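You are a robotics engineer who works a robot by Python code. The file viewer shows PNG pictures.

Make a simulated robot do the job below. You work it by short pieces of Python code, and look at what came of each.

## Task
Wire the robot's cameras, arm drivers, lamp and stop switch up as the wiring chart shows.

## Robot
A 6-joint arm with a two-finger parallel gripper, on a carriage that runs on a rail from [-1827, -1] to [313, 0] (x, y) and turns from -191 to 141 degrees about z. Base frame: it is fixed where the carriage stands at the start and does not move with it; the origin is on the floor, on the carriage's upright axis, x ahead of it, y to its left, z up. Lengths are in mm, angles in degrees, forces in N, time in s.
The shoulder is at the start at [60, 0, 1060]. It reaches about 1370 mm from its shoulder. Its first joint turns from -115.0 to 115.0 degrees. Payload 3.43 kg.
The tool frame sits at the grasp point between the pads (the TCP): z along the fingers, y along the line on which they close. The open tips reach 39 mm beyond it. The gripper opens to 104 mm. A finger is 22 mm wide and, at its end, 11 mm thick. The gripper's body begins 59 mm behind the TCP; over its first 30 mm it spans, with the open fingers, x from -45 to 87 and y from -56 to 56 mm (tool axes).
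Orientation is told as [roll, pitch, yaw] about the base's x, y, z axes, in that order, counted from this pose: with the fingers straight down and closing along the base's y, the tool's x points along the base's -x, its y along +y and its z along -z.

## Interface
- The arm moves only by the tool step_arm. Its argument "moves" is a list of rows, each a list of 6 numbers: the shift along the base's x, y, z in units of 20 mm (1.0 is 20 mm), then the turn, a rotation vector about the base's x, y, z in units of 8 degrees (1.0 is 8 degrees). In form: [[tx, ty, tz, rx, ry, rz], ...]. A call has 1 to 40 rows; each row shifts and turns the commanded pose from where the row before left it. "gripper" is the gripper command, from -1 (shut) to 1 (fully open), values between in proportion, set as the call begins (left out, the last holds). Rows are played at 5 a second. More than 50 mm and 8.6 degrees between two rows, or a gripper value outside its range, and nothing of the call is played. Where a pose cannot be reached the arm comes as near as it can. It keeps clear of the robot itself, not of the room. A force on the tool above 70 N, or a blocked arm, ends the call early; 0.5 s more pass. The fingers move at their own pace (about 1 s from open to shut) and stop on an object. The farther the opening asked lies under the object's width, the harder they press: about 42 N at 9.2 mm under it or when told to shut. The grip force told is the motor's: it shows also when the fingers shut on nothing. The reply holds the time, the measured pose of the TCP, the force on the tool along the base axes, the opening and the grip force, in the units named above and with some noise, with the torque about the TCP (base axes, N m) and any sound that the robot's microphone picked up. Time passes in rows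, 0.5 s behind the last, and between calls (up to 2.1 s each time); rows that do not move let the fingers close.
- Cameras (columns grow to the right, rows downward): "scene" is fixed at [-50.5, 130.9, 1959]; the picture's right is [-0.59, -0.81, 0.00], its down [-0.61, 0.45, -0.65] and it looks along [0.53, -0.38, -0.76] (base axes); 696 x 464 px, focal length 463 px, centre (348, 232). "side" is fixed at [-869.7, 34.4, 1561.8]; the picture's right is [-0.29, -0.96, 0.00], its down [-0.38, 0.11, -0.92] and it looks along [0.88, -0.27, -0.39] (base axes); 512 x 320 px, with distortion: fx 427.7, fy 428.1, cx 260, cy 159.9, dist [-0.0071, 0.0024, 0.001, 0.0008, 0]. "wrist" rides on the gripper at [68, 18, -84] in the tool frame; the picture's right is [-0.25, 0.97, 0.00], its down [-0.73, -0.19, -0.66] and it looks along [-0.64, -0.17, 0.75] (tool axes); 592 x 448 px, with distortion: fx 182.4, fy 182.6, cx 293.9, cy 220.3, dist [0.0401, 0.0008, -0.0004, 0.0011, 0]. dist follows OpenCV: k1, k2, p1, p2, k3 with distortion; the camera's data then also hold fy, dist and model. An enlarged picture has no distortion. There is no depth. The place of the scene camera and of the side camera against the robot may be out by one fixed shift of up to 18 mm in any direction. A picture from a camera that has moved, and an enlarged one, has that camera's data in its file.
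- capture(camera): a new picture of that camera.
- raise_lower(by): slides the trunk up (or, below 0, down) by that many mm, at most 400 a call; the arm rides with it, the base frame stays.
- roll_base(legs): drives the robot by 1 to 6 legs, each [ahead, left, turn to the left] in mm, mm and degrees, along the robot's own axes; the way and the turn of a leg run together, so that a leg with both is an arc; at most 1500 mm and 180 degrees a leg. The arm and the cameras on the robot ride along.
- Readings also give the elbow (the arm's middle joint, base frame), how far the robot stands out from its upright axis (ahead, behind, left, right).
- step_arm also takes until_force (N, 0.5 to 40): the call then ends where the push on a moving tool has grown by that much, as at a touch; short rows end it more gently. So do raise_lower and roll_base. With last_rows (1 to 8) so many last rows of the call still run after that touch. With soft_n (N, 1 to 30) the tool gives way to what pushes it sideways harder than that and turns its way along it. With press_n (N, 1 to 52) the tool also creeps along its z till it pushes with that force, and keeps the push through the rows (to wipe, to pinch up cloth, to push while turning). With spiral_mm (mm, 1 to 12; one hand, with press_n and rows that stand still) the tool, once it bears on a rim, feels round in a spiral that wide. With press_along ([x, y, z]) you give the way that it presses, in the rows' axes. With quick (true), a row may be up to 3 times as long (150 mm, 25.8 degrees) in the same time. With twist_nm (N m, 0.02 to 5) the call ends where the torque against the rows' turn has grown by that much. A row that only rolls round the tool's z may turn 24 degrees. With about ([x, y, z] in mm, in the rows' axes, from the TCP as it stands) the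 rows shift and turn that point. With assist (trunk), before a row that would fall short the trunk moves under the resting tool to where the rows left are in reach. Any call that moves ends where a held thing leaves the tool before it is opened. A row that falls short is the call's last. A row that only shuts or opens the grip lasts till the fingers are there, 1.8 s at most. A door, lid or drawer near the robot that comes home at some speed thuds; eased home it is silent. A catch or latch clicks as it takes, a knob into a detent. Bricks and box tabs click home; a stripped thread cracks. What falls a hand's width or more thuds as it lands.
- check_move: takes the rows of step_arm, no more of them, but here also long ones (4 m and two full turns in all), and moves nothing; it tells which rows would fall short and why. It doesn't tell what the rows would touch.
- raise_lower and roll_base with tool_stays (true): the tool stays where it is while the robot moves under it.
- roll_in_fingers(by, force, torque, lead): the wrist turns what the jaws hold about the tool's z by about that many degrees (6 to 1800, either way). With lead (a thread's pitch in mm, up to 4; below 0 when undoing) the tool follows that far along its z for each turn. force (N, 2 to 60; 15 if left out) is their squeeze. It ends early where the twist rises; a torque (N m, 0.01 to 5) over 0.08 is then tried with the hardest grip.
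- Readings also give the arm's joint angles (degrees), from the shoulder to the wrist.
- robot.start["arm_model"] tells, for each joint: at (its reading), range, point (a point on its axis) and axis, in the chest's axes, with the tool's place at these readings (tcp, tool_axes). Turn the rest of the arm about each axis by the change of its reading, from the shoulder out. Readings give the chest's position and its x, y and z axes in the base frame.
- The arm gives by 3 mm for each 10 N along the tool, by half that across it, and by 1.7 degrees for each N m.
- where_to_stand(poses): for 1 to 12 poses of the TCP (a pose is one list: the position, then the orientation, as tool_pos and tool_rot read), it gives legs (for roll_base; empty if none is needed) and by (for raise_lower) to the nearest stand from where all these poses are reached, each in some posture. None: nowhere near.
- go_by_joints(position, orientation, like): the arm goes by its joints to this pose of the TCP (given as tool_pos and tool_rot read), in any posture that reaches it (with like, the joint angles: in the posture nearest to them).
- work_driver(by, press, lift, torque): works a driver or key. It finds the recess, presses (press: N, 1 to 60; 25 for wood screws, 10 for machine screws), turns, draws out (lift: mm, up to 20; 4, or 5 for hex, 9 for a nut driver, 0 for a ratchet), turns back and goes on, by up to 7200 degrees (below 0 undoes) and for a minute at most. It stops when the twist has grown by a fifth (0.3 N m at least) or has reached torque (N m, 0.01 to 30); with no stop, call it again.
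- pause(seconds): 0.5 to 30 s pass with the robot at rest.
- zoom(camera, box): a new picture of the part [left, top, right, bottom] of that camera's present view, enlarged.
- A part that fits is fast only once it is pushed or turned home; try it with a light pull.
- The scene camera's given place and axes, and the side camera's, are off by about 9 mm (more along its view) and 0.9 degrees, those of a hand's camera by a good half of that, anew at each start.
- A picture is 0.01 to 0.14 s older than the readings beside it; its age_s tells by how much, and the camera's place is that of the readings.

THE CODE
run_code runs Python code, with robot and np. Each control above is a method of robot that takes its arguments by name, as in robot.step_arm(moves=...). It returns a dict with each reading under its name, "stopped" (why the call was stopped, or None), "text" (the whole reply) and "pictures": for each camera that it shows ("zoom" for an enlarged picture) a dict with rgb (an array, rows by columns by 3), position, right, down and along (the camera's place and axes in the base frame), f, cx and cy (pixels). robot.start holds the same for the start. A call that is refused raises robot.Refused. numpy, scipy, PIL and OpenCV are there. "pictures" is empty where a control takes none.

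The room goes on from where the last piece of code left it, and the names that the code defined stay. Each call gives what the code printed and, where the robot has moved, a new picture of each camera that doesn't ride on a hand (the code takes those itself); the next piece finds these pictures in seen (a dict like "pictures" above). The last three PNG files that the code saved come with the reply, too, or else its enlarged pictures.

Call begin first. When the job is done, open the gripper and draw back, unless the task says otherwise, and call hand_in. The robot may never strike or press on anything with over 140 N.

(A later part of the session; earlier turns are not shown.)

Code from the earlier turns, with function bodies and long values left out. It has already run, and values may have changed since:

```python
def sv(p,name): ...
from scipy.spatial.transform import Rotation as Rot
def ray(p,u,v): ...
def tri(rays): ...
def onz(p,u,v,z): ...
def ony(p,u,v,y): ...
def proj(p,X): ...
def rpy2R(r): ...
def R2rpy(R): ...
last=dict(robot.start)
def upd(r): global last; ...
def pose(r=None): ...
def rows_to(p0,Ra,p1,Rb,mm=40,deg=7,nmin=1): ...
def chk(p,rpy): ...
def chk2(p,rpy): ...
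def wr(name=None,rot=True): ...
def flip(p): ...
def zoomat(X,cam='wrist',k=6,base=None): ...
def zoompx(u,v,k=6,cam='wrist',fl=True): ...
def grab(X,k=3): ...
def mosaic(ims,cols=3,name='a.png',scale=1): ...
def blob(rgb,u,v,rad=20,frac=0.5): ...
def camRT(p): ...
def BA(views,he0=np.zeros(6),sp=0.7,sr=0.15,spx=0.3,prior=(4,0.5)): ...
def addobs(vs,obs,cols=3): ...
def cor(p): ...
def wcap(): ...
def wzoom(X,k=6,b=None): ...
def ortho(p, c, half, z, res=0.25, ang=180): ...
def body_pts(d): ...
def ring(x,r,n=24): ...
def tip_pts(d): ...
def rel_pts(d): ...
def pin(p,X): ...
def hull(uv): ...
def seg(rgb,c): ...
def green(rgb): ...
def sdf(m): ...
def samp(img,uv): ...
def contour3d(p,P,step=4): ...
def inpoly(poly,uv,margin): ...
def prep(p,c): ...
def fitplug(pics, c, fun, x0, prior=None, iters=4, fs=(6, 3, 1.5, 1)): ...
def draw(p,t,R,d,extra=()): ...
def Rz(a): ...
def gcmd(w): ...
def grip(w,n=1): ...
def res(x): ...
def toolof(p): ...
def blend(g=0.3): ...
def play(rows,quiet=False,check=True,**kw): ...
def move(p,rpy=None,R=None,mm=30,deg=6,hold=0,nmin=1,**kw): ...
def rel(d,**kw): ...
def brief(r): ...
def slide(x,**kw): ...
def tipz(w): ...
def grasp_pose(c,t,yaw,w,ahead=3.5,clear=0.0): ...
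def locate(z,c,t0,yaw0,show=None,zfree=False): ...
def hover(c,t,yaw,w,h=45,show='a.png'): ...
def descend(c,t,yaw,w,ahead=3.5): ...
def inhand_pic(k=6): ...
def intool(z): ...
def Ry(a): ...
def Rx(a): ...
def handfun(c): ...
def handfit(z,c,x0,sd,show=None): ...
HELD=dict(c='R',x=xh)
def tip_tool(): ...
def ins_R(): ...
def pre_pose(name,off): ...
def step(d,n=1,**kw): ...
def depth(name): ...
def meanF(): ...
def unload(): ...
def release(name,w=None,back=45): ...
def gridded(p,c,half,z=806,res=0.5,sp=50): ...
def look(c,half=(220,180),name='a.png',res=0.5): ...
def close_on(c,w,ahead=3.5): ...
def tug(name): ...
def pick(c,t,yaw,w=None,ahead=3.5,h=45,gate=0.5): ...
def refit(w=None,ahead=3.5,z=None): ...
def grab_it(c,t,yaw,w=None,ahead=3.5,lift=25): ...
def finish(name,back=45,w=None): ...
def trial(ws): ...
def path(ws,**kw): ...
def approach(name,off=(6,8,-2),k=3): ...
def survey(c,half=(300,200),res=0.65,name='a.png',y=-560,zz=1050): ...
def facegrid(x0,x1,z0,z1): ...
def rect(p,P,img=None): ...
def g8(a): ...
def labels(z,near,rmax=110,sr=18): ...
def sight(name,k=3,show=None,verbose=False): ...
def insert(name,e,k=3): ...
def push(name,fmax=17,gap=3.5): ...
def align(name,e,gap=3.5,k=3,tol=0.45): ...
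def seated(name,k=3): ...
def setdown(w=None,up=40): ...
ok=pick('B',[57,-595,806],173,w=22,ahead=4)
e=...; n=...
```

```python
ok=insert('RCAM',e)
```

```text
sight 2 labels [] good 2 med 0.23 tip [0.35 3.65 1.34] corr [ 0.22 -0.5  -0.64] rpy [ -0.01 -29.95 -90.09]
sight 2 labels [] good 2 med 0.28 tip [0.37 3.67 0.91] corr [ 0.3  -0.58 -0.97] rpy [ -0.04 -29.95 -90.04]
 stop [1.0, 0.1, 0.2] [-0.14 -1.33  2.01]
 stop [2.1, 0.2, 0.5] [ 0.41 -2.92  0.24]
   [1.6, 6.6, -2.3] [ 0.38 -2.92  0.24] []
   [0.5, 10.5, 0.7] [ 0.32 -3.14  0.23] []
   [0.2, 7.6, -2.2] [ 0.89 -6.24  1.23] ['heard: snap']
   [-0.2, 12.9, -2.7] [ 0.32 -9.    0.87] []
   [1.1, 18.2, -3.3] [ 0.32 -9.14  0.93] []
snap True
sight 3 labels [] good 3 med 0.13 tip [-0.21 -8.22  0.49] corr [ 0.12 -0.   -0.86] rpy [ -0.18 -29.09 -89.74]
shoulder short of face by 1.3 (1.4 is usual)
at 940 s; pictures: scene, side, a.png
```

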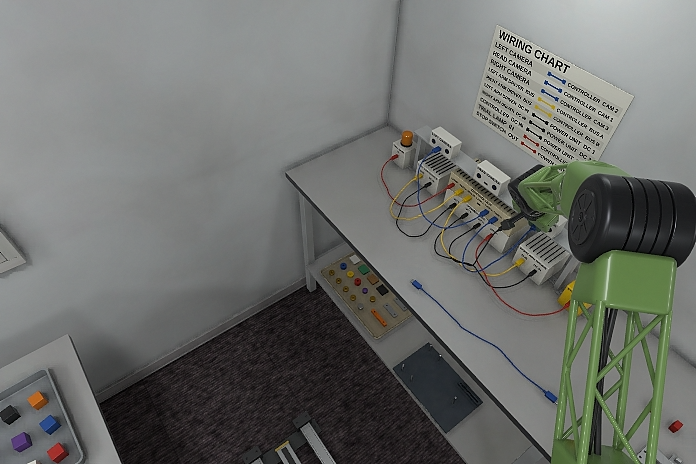

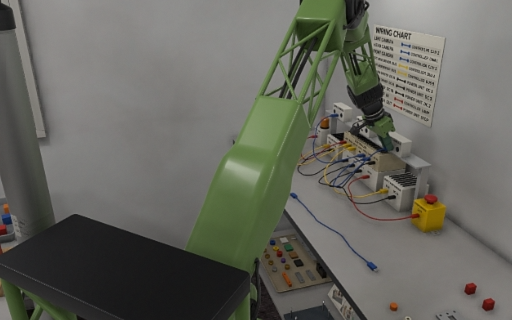

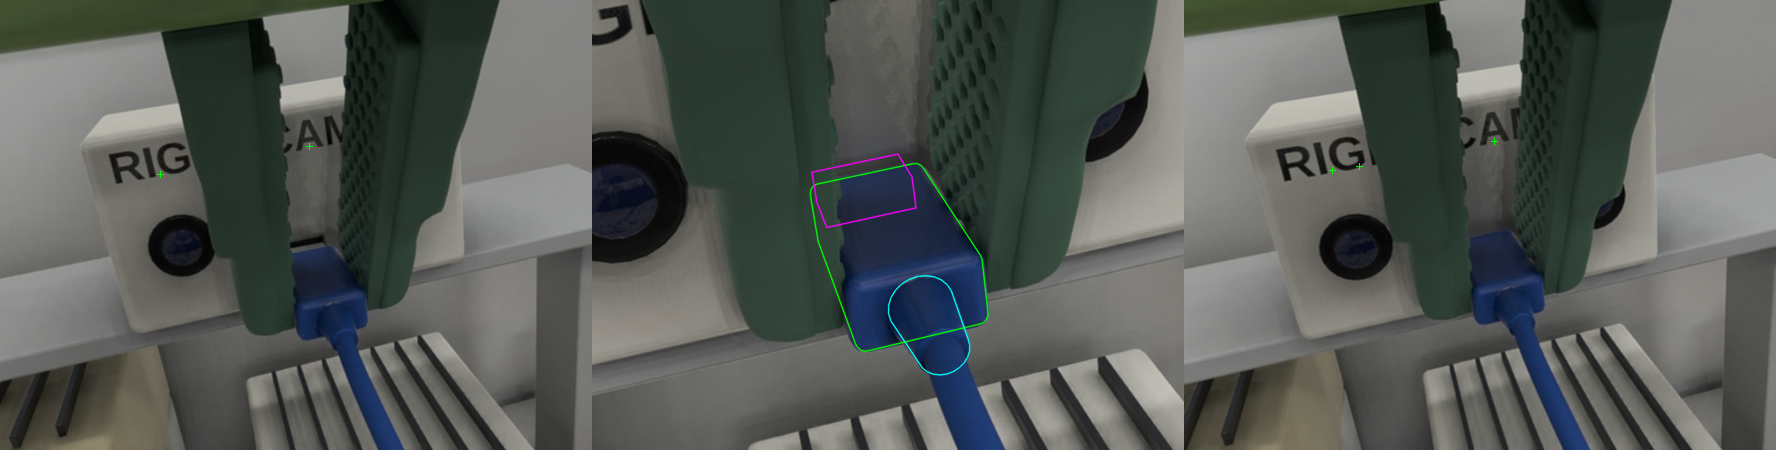

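```python
if finish('RCAM',w=22):
    rel([0,90,20],quiet=True)
    path([([350,-560,1040],[0,-5,-60]),([385,-515,960],[0,-10,-5]),([400,-511,905],[0,-30,5])],gripper=gcmd(22))
    ok=pick('B',[438,-508,806],5,w=22,ahead=4);print(last['joint angles'])
```

```text
pull -3.6 N, moved -0.0
reseat [-0.61  5.38 -2.96] [ 0.36 -9.13  1.01]
F [ 0.55  0.81 -0.64]
t=951 pos=[292.7, -762.5, 1066.6] rot=[-0.1, -29.9, -89.9] F=[0.2, 0.2, -0.2] T=[0.02, 0.01, 0.01] w=21.9 g=0.0
t=957 pos=[400.6, -509.5, 904.5] rot=[-0.1, -29.8, 4.9] F=[0.9, 0.0, 0.3] T=[0.0, -0.02, 0.0] w=21.9 g=0.0
joints [-8.3, 48.6, 0.0, 105.5, 82.0, 19.6, -119.5]
t=958 pos=[413.9, -509.2, 873.9] rot=[0.0, -29.8, 4.9] F=[0.8, 0.2, -0.3] T=[-0.01, -0.01, 0.02] w=21.9 g=0.0
plug B [ 437.42 -506.84    6.26] med 0.87 inl 0.95
t=962 pos=[413.1, -509.0, 826.9] rot=[-0.2, -29.7, 6.3] F=[0.0, 0.2, 0.3] T=[0.0, 0.0, -0.02] w=21.9 g=0.1 | stopped in row 12: the force on the tool changed by as much as was asked; the commanded pose now lies on the r
low corner z 800.6
t=963 pos=[413.2, -508.9, 826.9] rot=[-0.2, -29.7, 6.3] F=[0.4, 0.2, -0.1] T=[0.02, -0.01, 0.02] w=16.1 g=41.7 | mean force: [-0.1, 0.01, -0.09]
t=964 pos=[412.0, -510.5, 851.6] rot=[0.0, -29.7, 6.3] F=[-0.5, -0.9, 0.0] T=[-0.02, 0.0, 0.02] w=16.1 g=42.1
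in hand [ 24.55   0.01 -21.67   0.01   0.01  -0.05] med 1.10 inl 0.73
[-8.7, 52.9, 0.0, 103.9, 88.9, 19.8, -127.7]
at 964 s; pictures: scene, side, f.png, h.png
```

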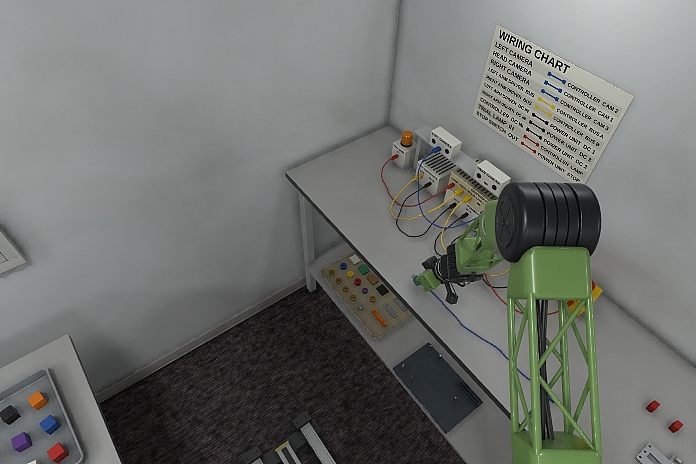

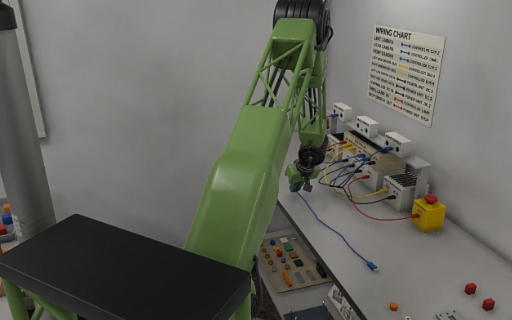

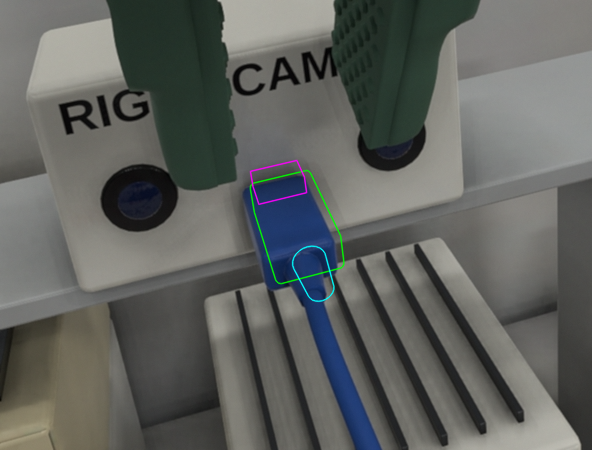

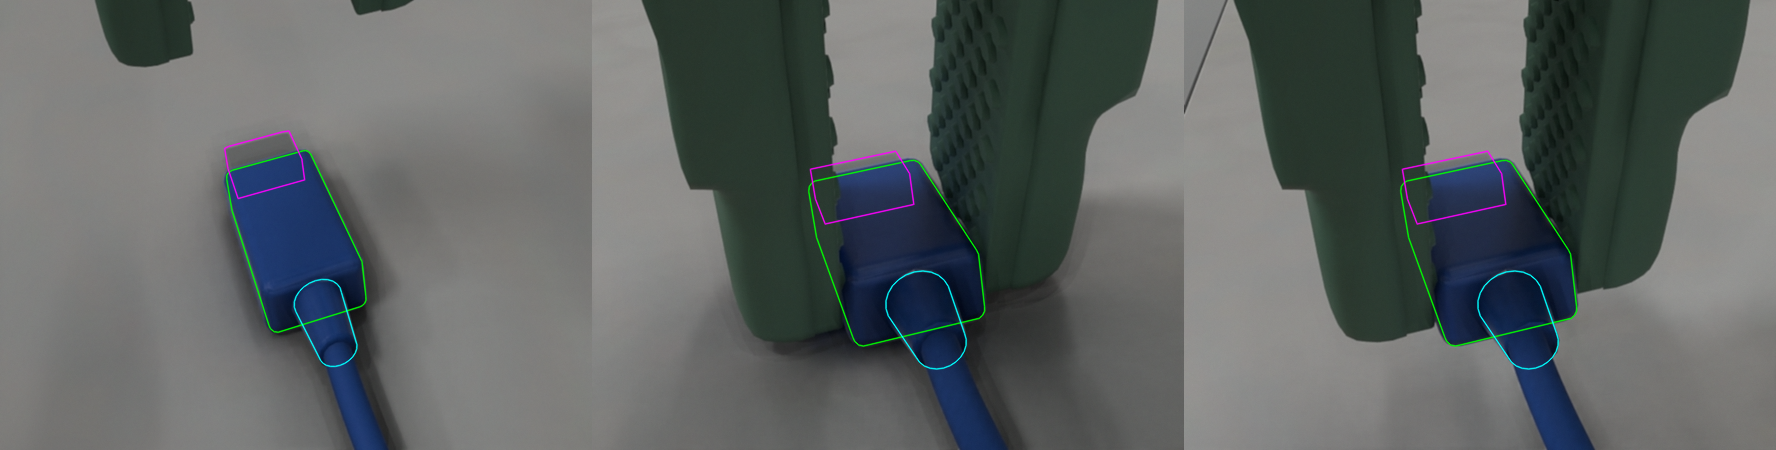

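```python
path([([470,-505,885],[0,-15,5])],mm=18)
slide(-230)
path([([600,-530,940],[0,-8,-25]),([530,-620,985],[0,-10,-80]),([493,-715,975],[0,-30,-90])],mm=18)
sv(zoomat([500,-700,900],'side',5),'b.png');b=wcap();sv(wzoom([492,-760,905],2,b),'c.png')
```

```text
t=965 pos=[469.3, -504.9, 884.3] rot=[0.0, -15.3, 5.1] F=[0.0, 0.2, -0.4] T=[-0.01, 0.0, -0.01] w=16.1 g=41.7
joints [-13.4, 53.1, 0.0, 91.4, 22.1, 24.8, -56.3]
t=967 pos=[619.0, -503.0, 883.3] rot=[0.0, -15.3, 5.2] F=[-0.1, -0.9, -0.3] T=[-0.01, 0.01, 0.02] w=16.1 g=42.0
[-231.6, 0.5, -45.2] [-231.0, -1.4, 1061.9]
t=972 pos=[492.1, -714.4, 975.7] rot=[-0.1, -30.0, -90.2] F=[-0.7, -0.1, -0.9] T=[0.01, -0.02, 0.02] w=16.1 g=41.9
joints [-5.5, 48.9, 0.0, 90.5, -49.8, 30.2, 92.0]
at 972 s; pictures: scene, side, b.png, c.png
```

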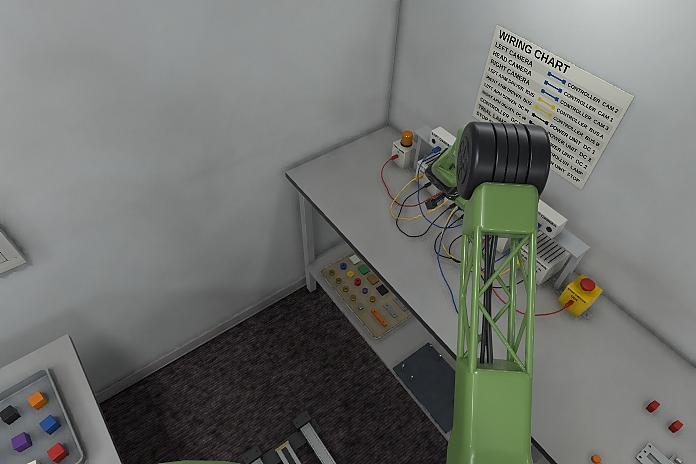

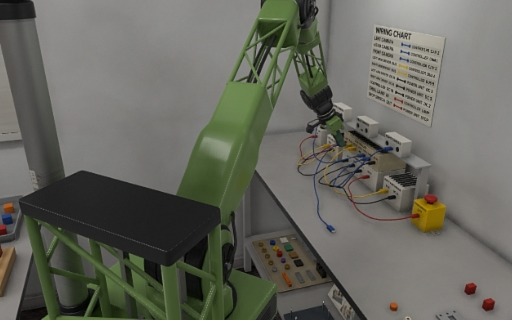

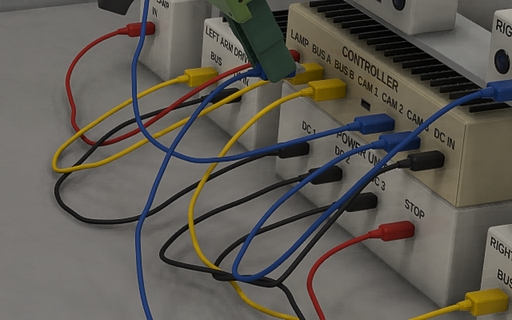

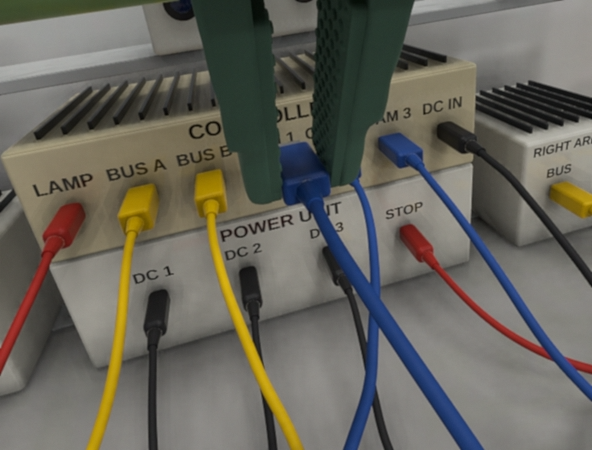

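```python
move([492.5,-755,958],quiet=True)
e,n=approach('CAM1',off=(0.3,9,-1))
if n>=3: ok=insert('CAM1',e)
```

```text
t=974 pos=[491.8, -766.9, 935.7] rot=[0.3, -30.0, -89.8] F=[-0.2, 0.4, -1.1] T=[-0.02, 0.01, 0.01] w=16.1 g=41.9
in hand [ 24.45   0.   -21.75   0.44   0.02  -0.21] med 1.55 inl 0.55
sight 30 labels [] good 30 med 0.16 tip [-0.36  8.89 -0.97] corr [-1.08 -0.74 -0.63] rpy [  0.25 -30.   -89.86]
sight 30 labels [] good 30 med 0.12 tip [0.43 3.47 1.66] corr [-1.45 -0.12 -0.25] rpy [  0.24 -30.02 -89.82]
sight 30 labels [] good 30 med 0.15 tip [0.24 3.48 0.34] corr [-0.24 -1.15 -0.6 ] rpy [  0.27 -30.   -89.84]
sight 29 labels [] good 29 med 0.14 tip [0.28 3.45 0.41] corr [-0.22 -1.27 -0.73] rpy [  0.27 -29.99 -89.83]
 stop [1.7, -0.9, 0.2] [ 0.07 -1.43  0.79]
 stop [1.9, 0.9, -0.9] [-0.17 -1.83  0.78]
   [0.2, 8.3, 0.4] [-0.11 -1.85  0.87] []
   [1.4, 11.8, -1.2] [-0.52 -4.09  1.03] []
   [2.9, 10.1, -0.9] [ 1.63 -5.99  0.73] ['heard: snap']
   [1.5, 11.0, -0.8] [ 0.17 -6.89  1.23] []
   [1.2, 19.2, -2.6] [ 0.33 -6.94  1.19] []
snap True
sight 25 labels [] good 25 med 0.13 tip [-0.2  -7.95  0.6 ] corr [-0.42 -0.17  0.22] rpy [  0.15 -29.27 -89.85]
shoulder short of face by 1.5 (1.4 is usual)
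at 986 s; pictures: scene, side, a.png
```

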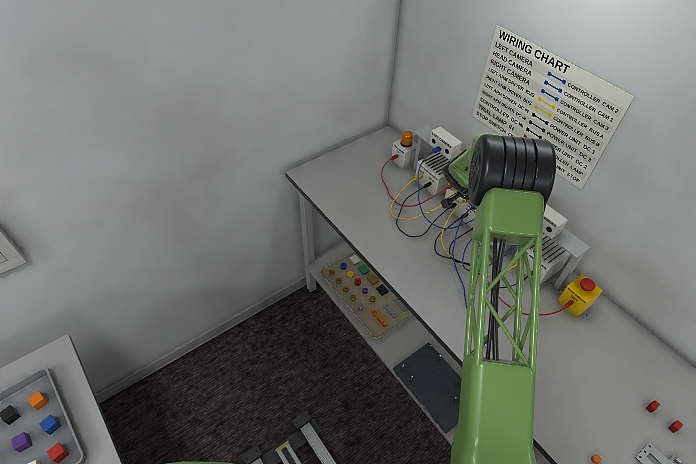

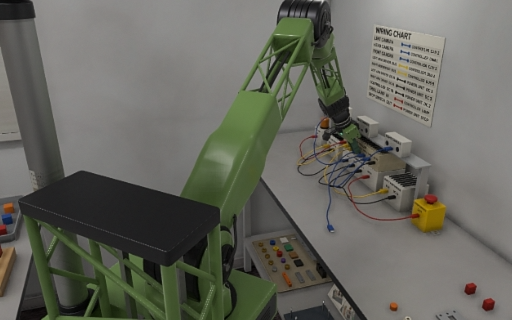

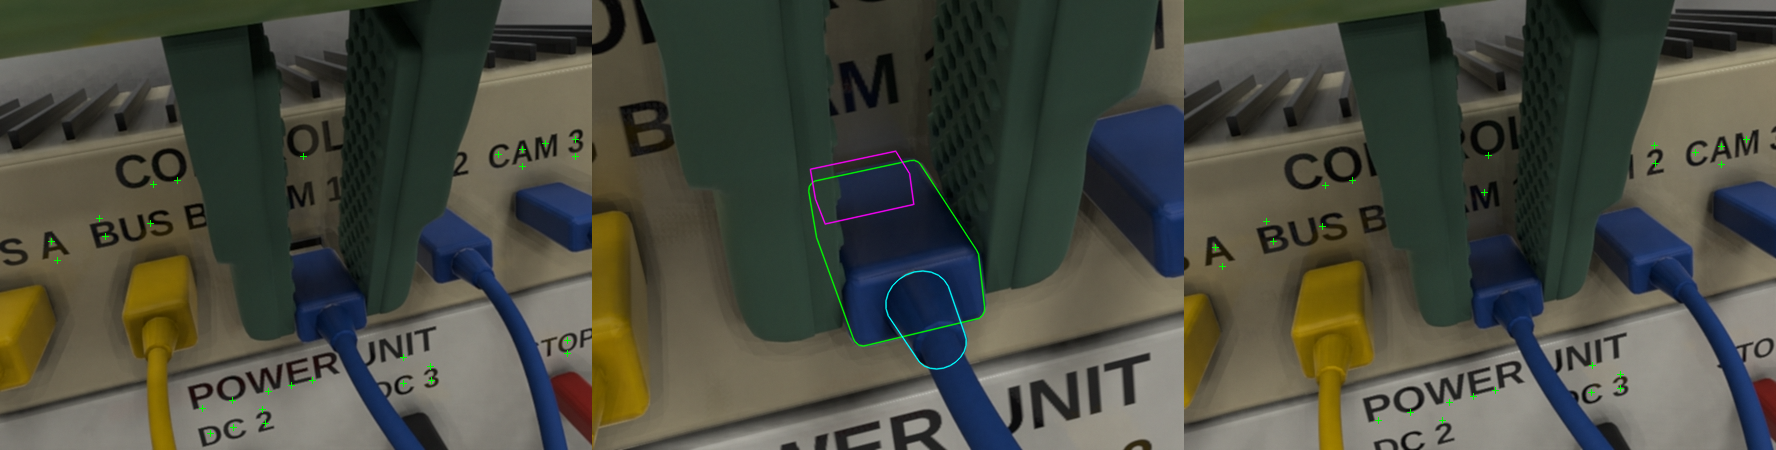

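```python
if finish('CAM1',w=22):
    rel([0,70,60],quiet=True)
    b=survey((270,-580),half=(240,150),res=0.55,name='b.png',y=-500,zz=1040)
```

```text
pull -1.8 N, moved -0.0
reseat [ 1.7   7.9  -2.63] [ 0.23 -6.93  1.28]
F [-0.48 -0.1   0.2 ]
t=999 pos=[492.8, -761.2, 974.8] rot=[0.1, -30.1, -89.9] F=[0.6, -0.3, -1.1] T=[0.03, -0.03, 0.0] w=21.6 g=0.1
at 1003 s; pictures: scene, side, f.png, b.png
```

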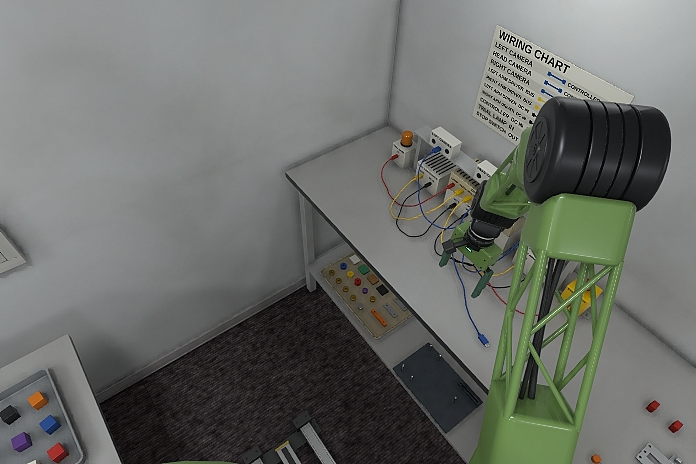

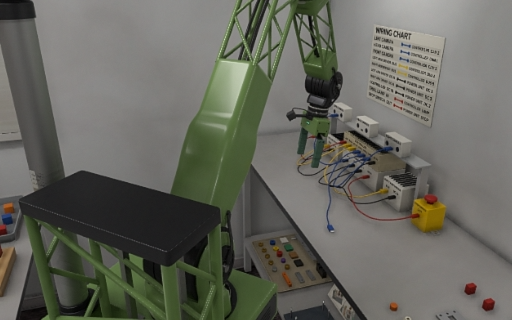

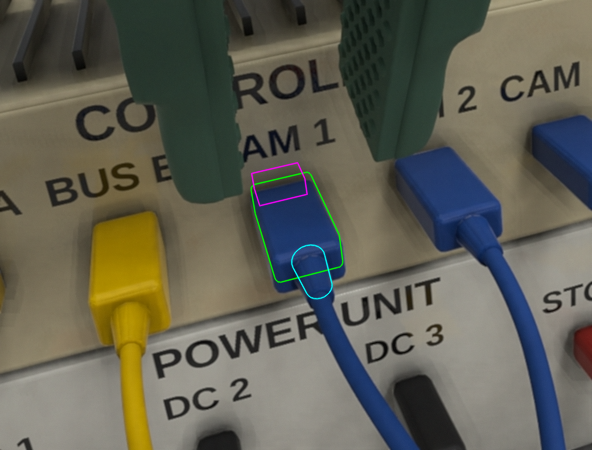

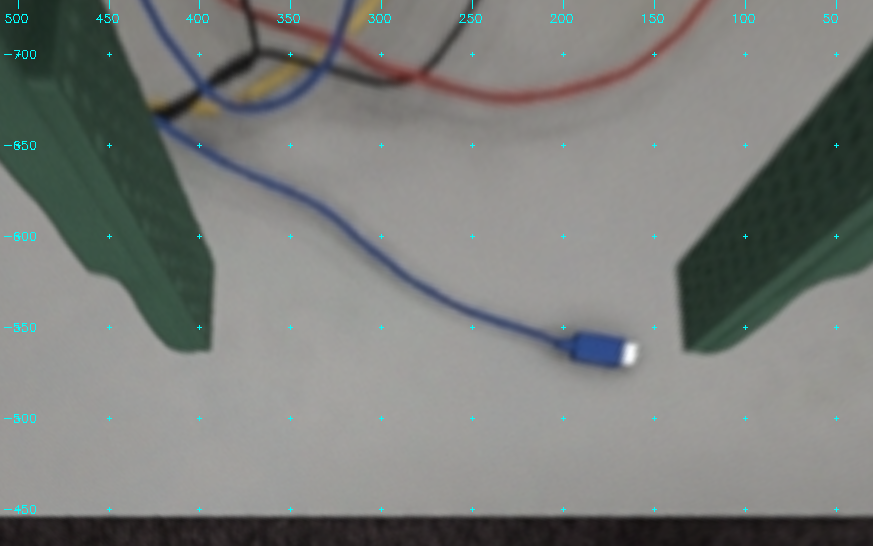

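```python
path([([220,-530,980],[0,-10,-150]),([210,-541,920],[0,-30,173])],gripper=gcmd(22))
ok=pick('B',[167,-536,806],173,w=22,ahead=4);print(last['joint angles'])
if ok and HELD['x'][0]>22.3:
    path([([240,-545,910],[0,-30,-178]),([340,-570,1000],[0,-30,-145]),([440,-640,1040],[0,-30,-105]),([494,-712,1030],[0,-30,-90])],mm=18)
    e,n=approach('HCAM',off=(2,9,-2))
    sv(zoomat([480,-720,930],'side',4.5),'b.png')
```

```text
t=1007 pos=[210.5, -541.7, 920.6] rot=[0.0, -29.8, 172.9] F=[0.5, 0.1, 0.4] T=[0.03, -0.01, -0.01] w=21.8 g=0.1
joints [0.2, 44.5, 0.0, 115.3, -24.9, 47.2, 163.1]
t=1008 pos=[191.9, -538.9, 873.2] rot=[0.0, -29.8, 173.0] F=[-0.2, -0.4, 0.9] T=[-0.02, 0.0, 0.02] w=21.8 g=0.2
plug B [ 168.37 -534.06  170.53] med 0.74 inl 0.89
t=1012 pos=[193.4, -537.7, 826.3] rot=[0.0, -30.0, 170.9] F=[0.2, 0.1, 0.0] T=[0.02, 0.0, 0.01] w=22.4 g=0.2 | stopped in row 12: the force on the tool changed by as much as was asked; the commanded pose now lies on the r
low corner z 800.0
t=1013 pos=[193.4, -537.7, 826.2] rot=[0.0, -30.0, 170.9] F=[-0.5, -0.2, -0.4] T=[-0.02, -0.01, 0.05] w=16.5 g=41.5 | mean force: [0.14, 0.07, -0.06]
t=1014 pos=[194.2, -538.1, 852.2] rot=[-0.1, -29.8, 170.6] F=[0.3, 0.5, -0.4] T=[0.0, -0.04, 0.0] w=16.5 g=41.5
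in hand [ 24.67   0.06 -21.58  -0.11  -0.     0.02] med 1.46 inl 0.58
[1.2, 49.6, 0.0, 117.0, -27.2, 41.4, 167.7]
t=1020 pos=[494.4, -712.3, 1029.1] rot=[0.3, -30.2, -90.4] F=[0.7, 0.1, 0.9] T=[0.02, 0.04, 0.01] w=16.5 g=41.4
joints [-5.8, 45.9, 0.0, 89.6, -45.6, 32.8, 87.3]
t=1022 pos=[494.2, -768.6, 1023.7] rot=[-0.7, -29.6, -89.3] F=[0.0, -0.1, 0.0] T=[-0.01, 0.01, 0.0] w=16.5 g=41.5
in hand [ 24.58   0.01 -21.43  -0.48   0.     0.11] med 1.52 inl 0.54
sight 13 labels [] good 13 med 0.09 tip [ 2.27  8.82 -2.68] corr [ 0.24  0.21 -1.4 ] rpy [ -0.57 -29.47 -89.59]
at 1022 s; pictures: scene, side, h.png, a.png, b.png
```

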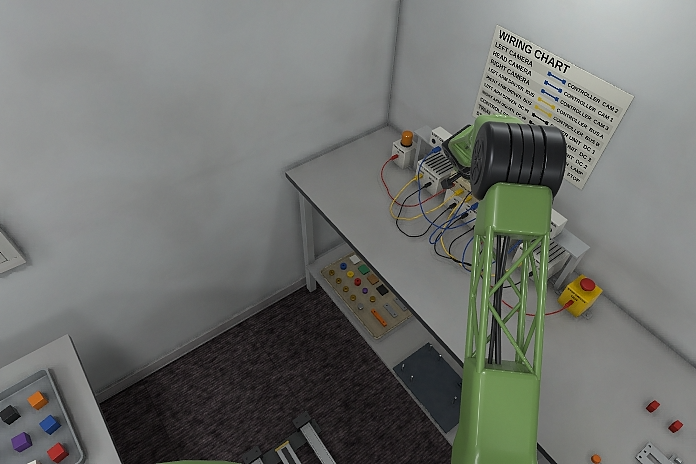

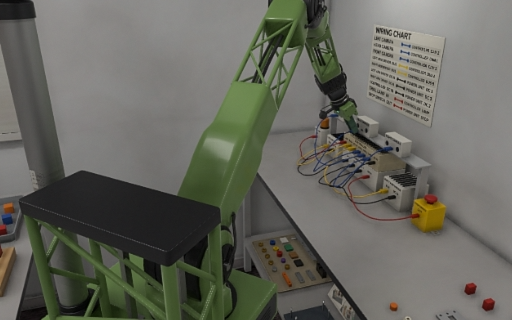

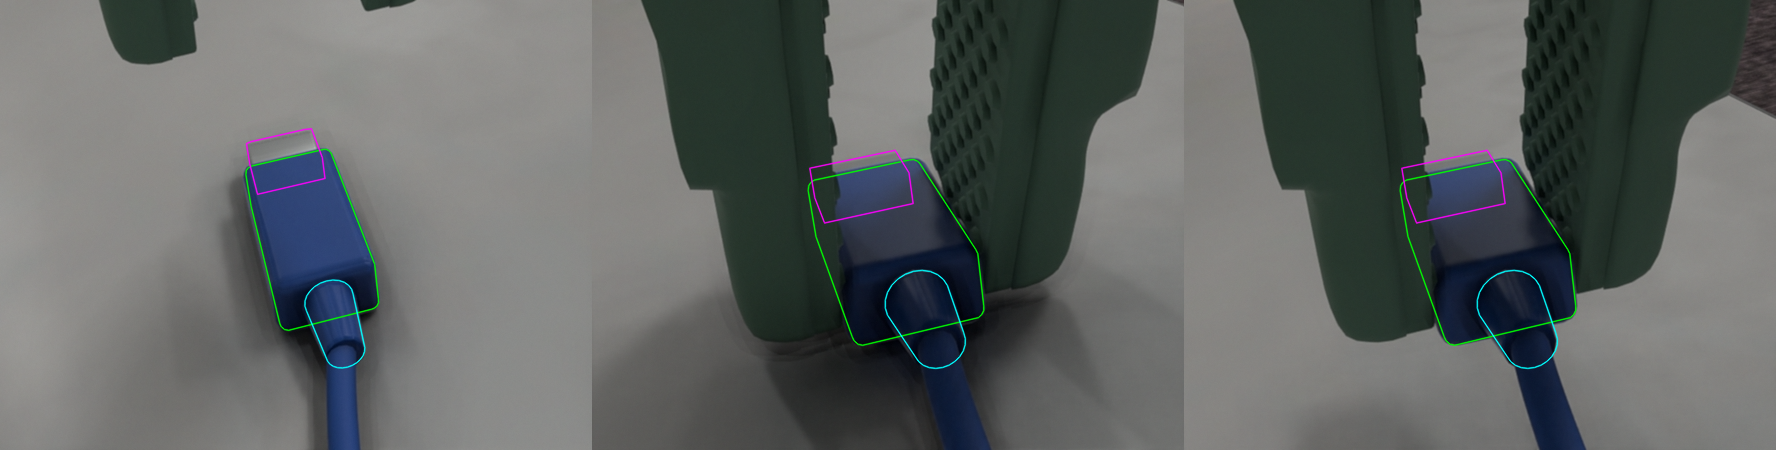

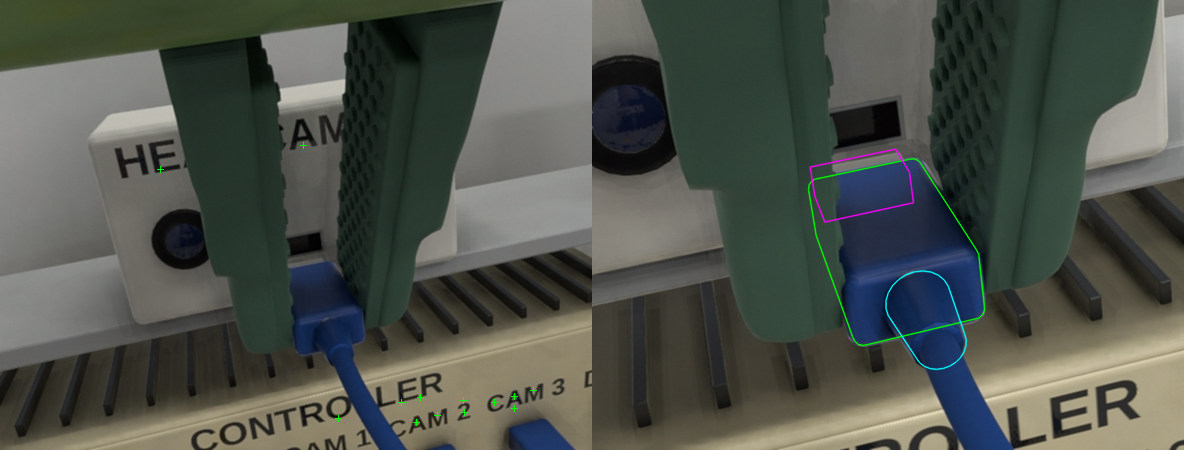

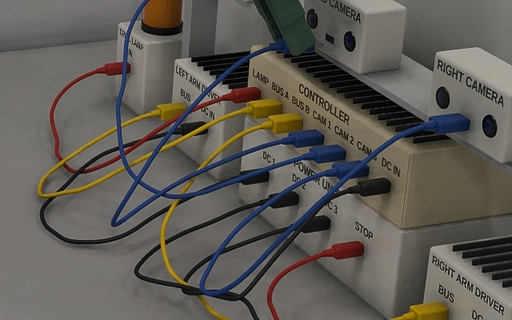

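```python
rv=Rot.from_matrix(ins_R()@pose()[1].T).as_rotvec(degrees=True)*0.6
play([[0,0,0,*(rv/8)]],check=False)
e,n,im,_=sight('HCAM')
ok=insert('HCAM',e)
```

```text
t=1022 pos=[494.0, -768.5, 1023.6] rot=[-0.3, -29.8, -90.1] F=[0.0, 0.4, 0.9] T=[-0.05, -0.02, 0.05] w=16.5 g=42.2
sight 13 labels [] good 13 med 0.12 tip [ 2.17  8.91 -2.9 ] corr [1.89 0.29 0.25] rpy [ -0.57 -29.82 -89.86]
sight 13 labels [] good 13 med 0.06 tip [0.22 3.99 1.32] corr [-0.73 -0.48 -0.04] rpy [ -0.2  -29.92 -90.2 ]
sight 13 labels [] good 13 med 0.07 tip [0.18 3.87 1.28] corr [-0.77 -0.56  0.03] rpy [ -0.2  -29.95 -90.2 ]
 stop [1.7, -0.4, -0.2] [ 1.15 -1.09 -0.27]
 stop [1.5, -0.3, -1.0] [-0.41 -2.98  1.15]
   [-0.6, 7.6, 0.1] [-0.31 -3.04  1.19] []
   [-0.4, 11.2, -1.4] [-0.25 -3.48  1.25] []
   [1.1, 9.1, -1.2] [ 0.15 -5.54  1.39] ['heard: snap']
   [-0.9, 11.8, -1.6] [ 0.09 -8.    1.43] []
   [-0.2, 18.8, -1.9] [-0.07 -8.13  1.41] []
snap True
sight 10 labels [] good 10 med 0.10 tip [ 0.33 -7.91  0.56] corr [0.4  0.67 0.45] rpy [ -0.21 -28.99 -90.08]
shoulder short of face by 1.6 (1.4 is usual)
at 1033 s; pictures: scene, side, a.png
```

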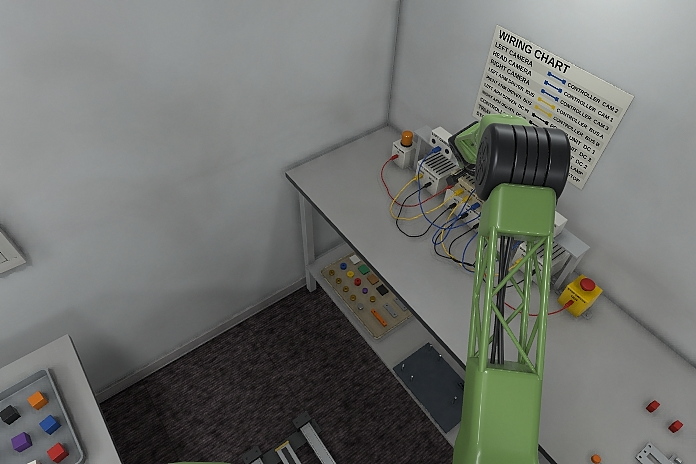

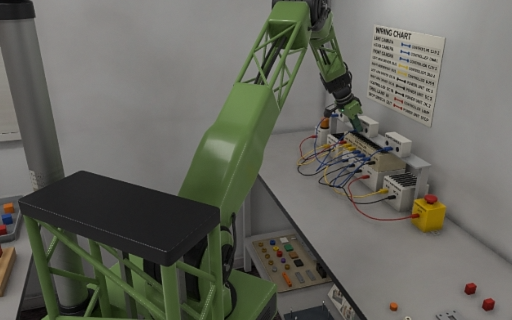

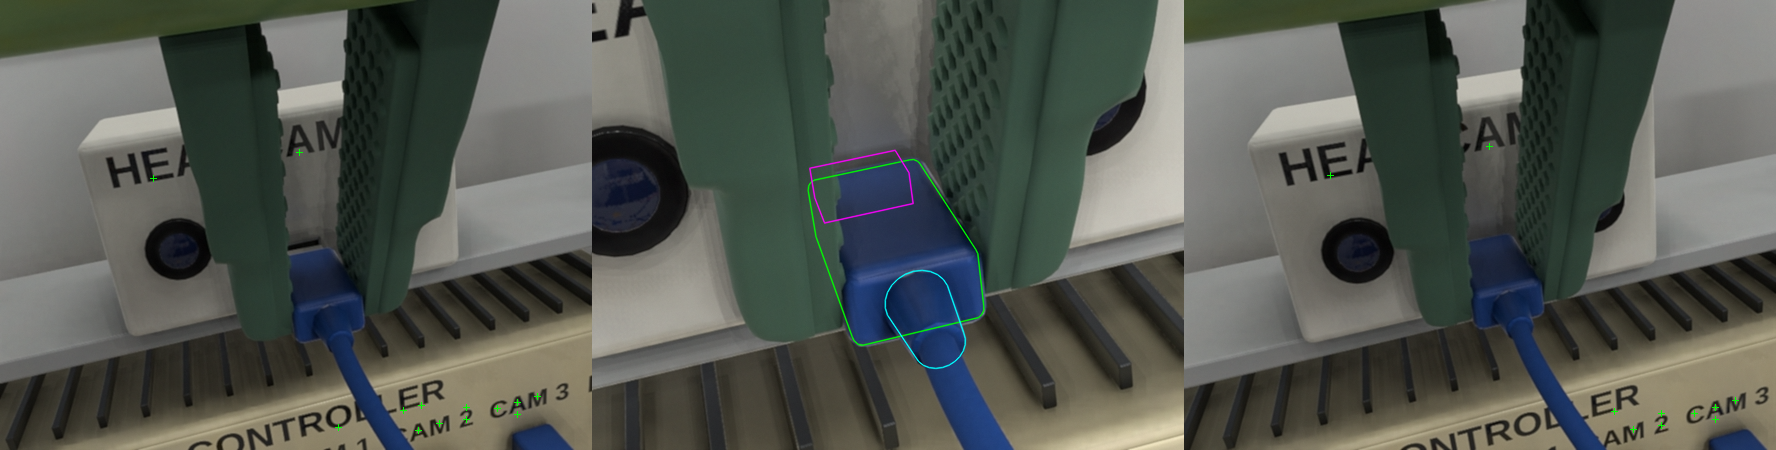

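```python
if finish('HCAM',w=22):
    rel([0,60,70],quiet=True)
    move([600,-700,1130],[0,0,-150],gripper=1);move([560,-765,1110],[0,0,-179])
    print(last['joint angles'])
    b=wcap();print(b['position']);sv(b,'a.png')
    ims=[wzoom(X,6,b)['rgb'] for X in ([590,-800,890],[520,-800,890],[440,-800,890],[492,-800,1005],[690,-800,1005],[720,-800,845])]
    mosaic(ims,name='b.png')
```

```text
pull -2.1 N, moved 0.1
reseat [ 0.09  7.17 -0.54] [ 0.   -8.08  1.45]
F [ 1.25  0.77 -0.14]
t=1044 pos=[492.5, -762.1, 1067.8] rot=[-0.1, -29.8, -90.1] F=[0.7, 0.4, 0.1] T=[0.02, 0.0, -0.02] w=21.5 g=0.1
t=1048 pos=[601.2, -699.2, 1130.6] rot=[-0.1, 0.1, -149.9] F=[-0.1, 0.0, -0.1] T=[0.03, 0.0, 0.0] w=103.7 g=0.2
t=1049 pos=[559.6, -764.1, 1108.7] rot=[0.1, 0.1, -179.2] F=[0.4, 0.7, 0.3] T=[-0.02, 0.02, 0.04] w=103.7 g=0.2
[-1.3, 54.4, 0.0, 54.1, 0.0, 71.3, 135.2]
[ 630.53 -780.42 1197.16]
at 1049 s; pictures: scene, side, f.png, a.png, b.png
```

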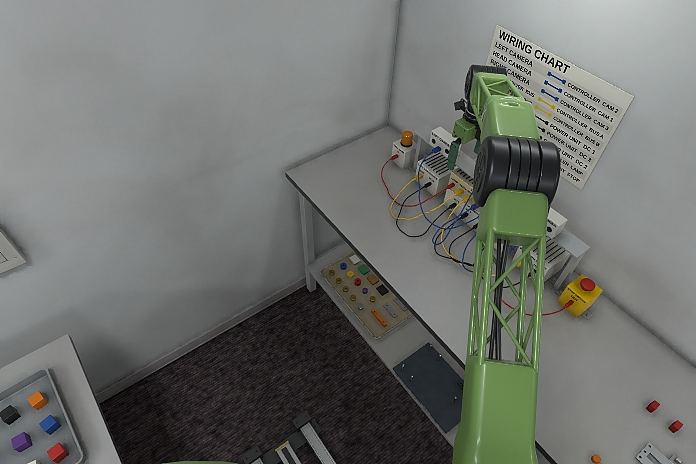

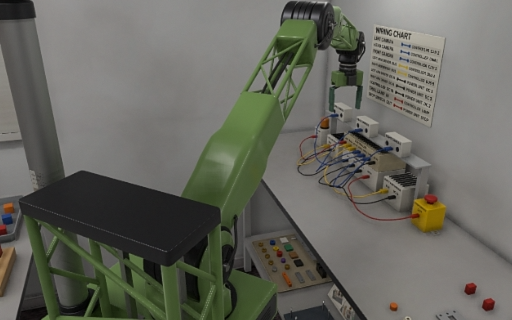

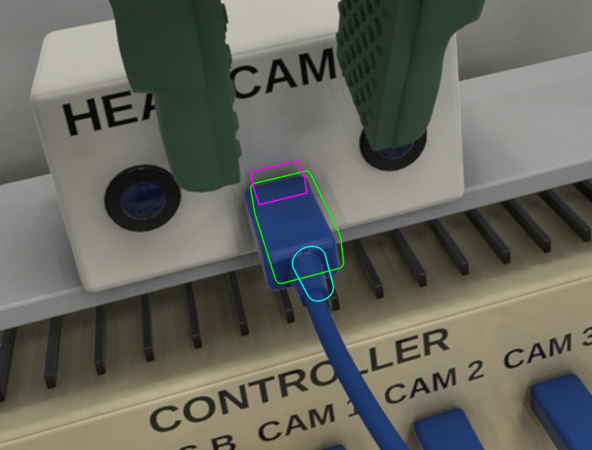

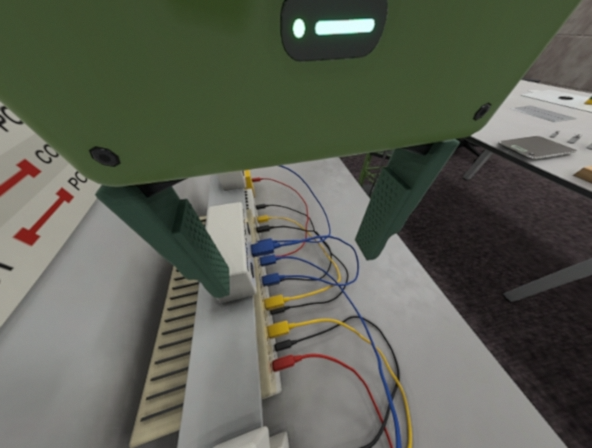

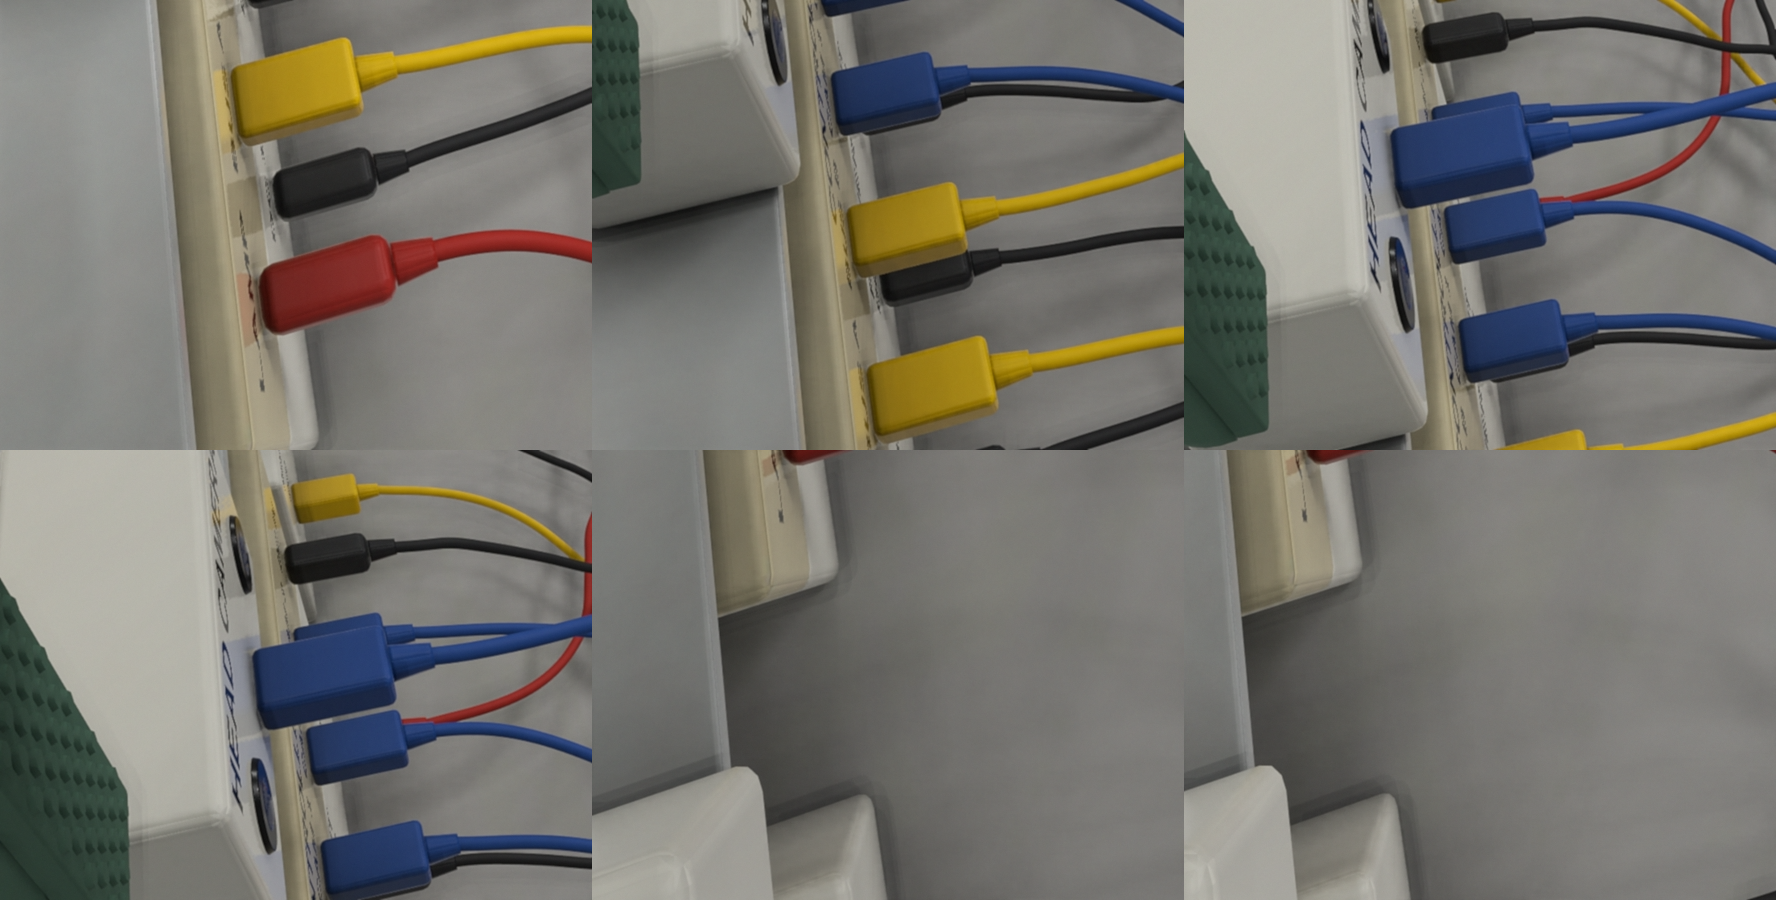

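```python
move([340,-765,1110],quiet=True);b=wcap()
ims=[wzoom(X,6,b)['rgb'] for X in ([410,-800,880],[265,-800,845],[292,-800,1005])]
move([140,-765,1110],quiet=True);b=wcap()
ims+=[wzoom(X,6,b)['rgb'] for X in ([107,-800,845],[237,-800,845])]
move([420,-765,1110],quiet=True)
slide(40)
move([740,-765,1110],quiet=True);b=wcap()
ims+=[wzoom(X,6,b)['rgb'] for X in ([692,-800,1005],[722,-800,845])]
move([860,-765,1110],quiet=True);b=wcap()
ims+=[wzoom(X,6,b)['rgb'] for X in ([878,-800,845],[722,-800,845])]
mosaic(ims,name='b.png')
```

```text
t=1058 pos=[691.5, -764.6, 1110.6] rot=[0.1, 0.0, -179.0] F=[0.5, 0.2, 0.0] T=[-0.01, 0.0, 0.01] w=103.7 g=0.1
[39.8, -0.1, -45.4] [41.2, 0.5, 1063.4]
at 1060 s; pictures: scene, side, b.png
```

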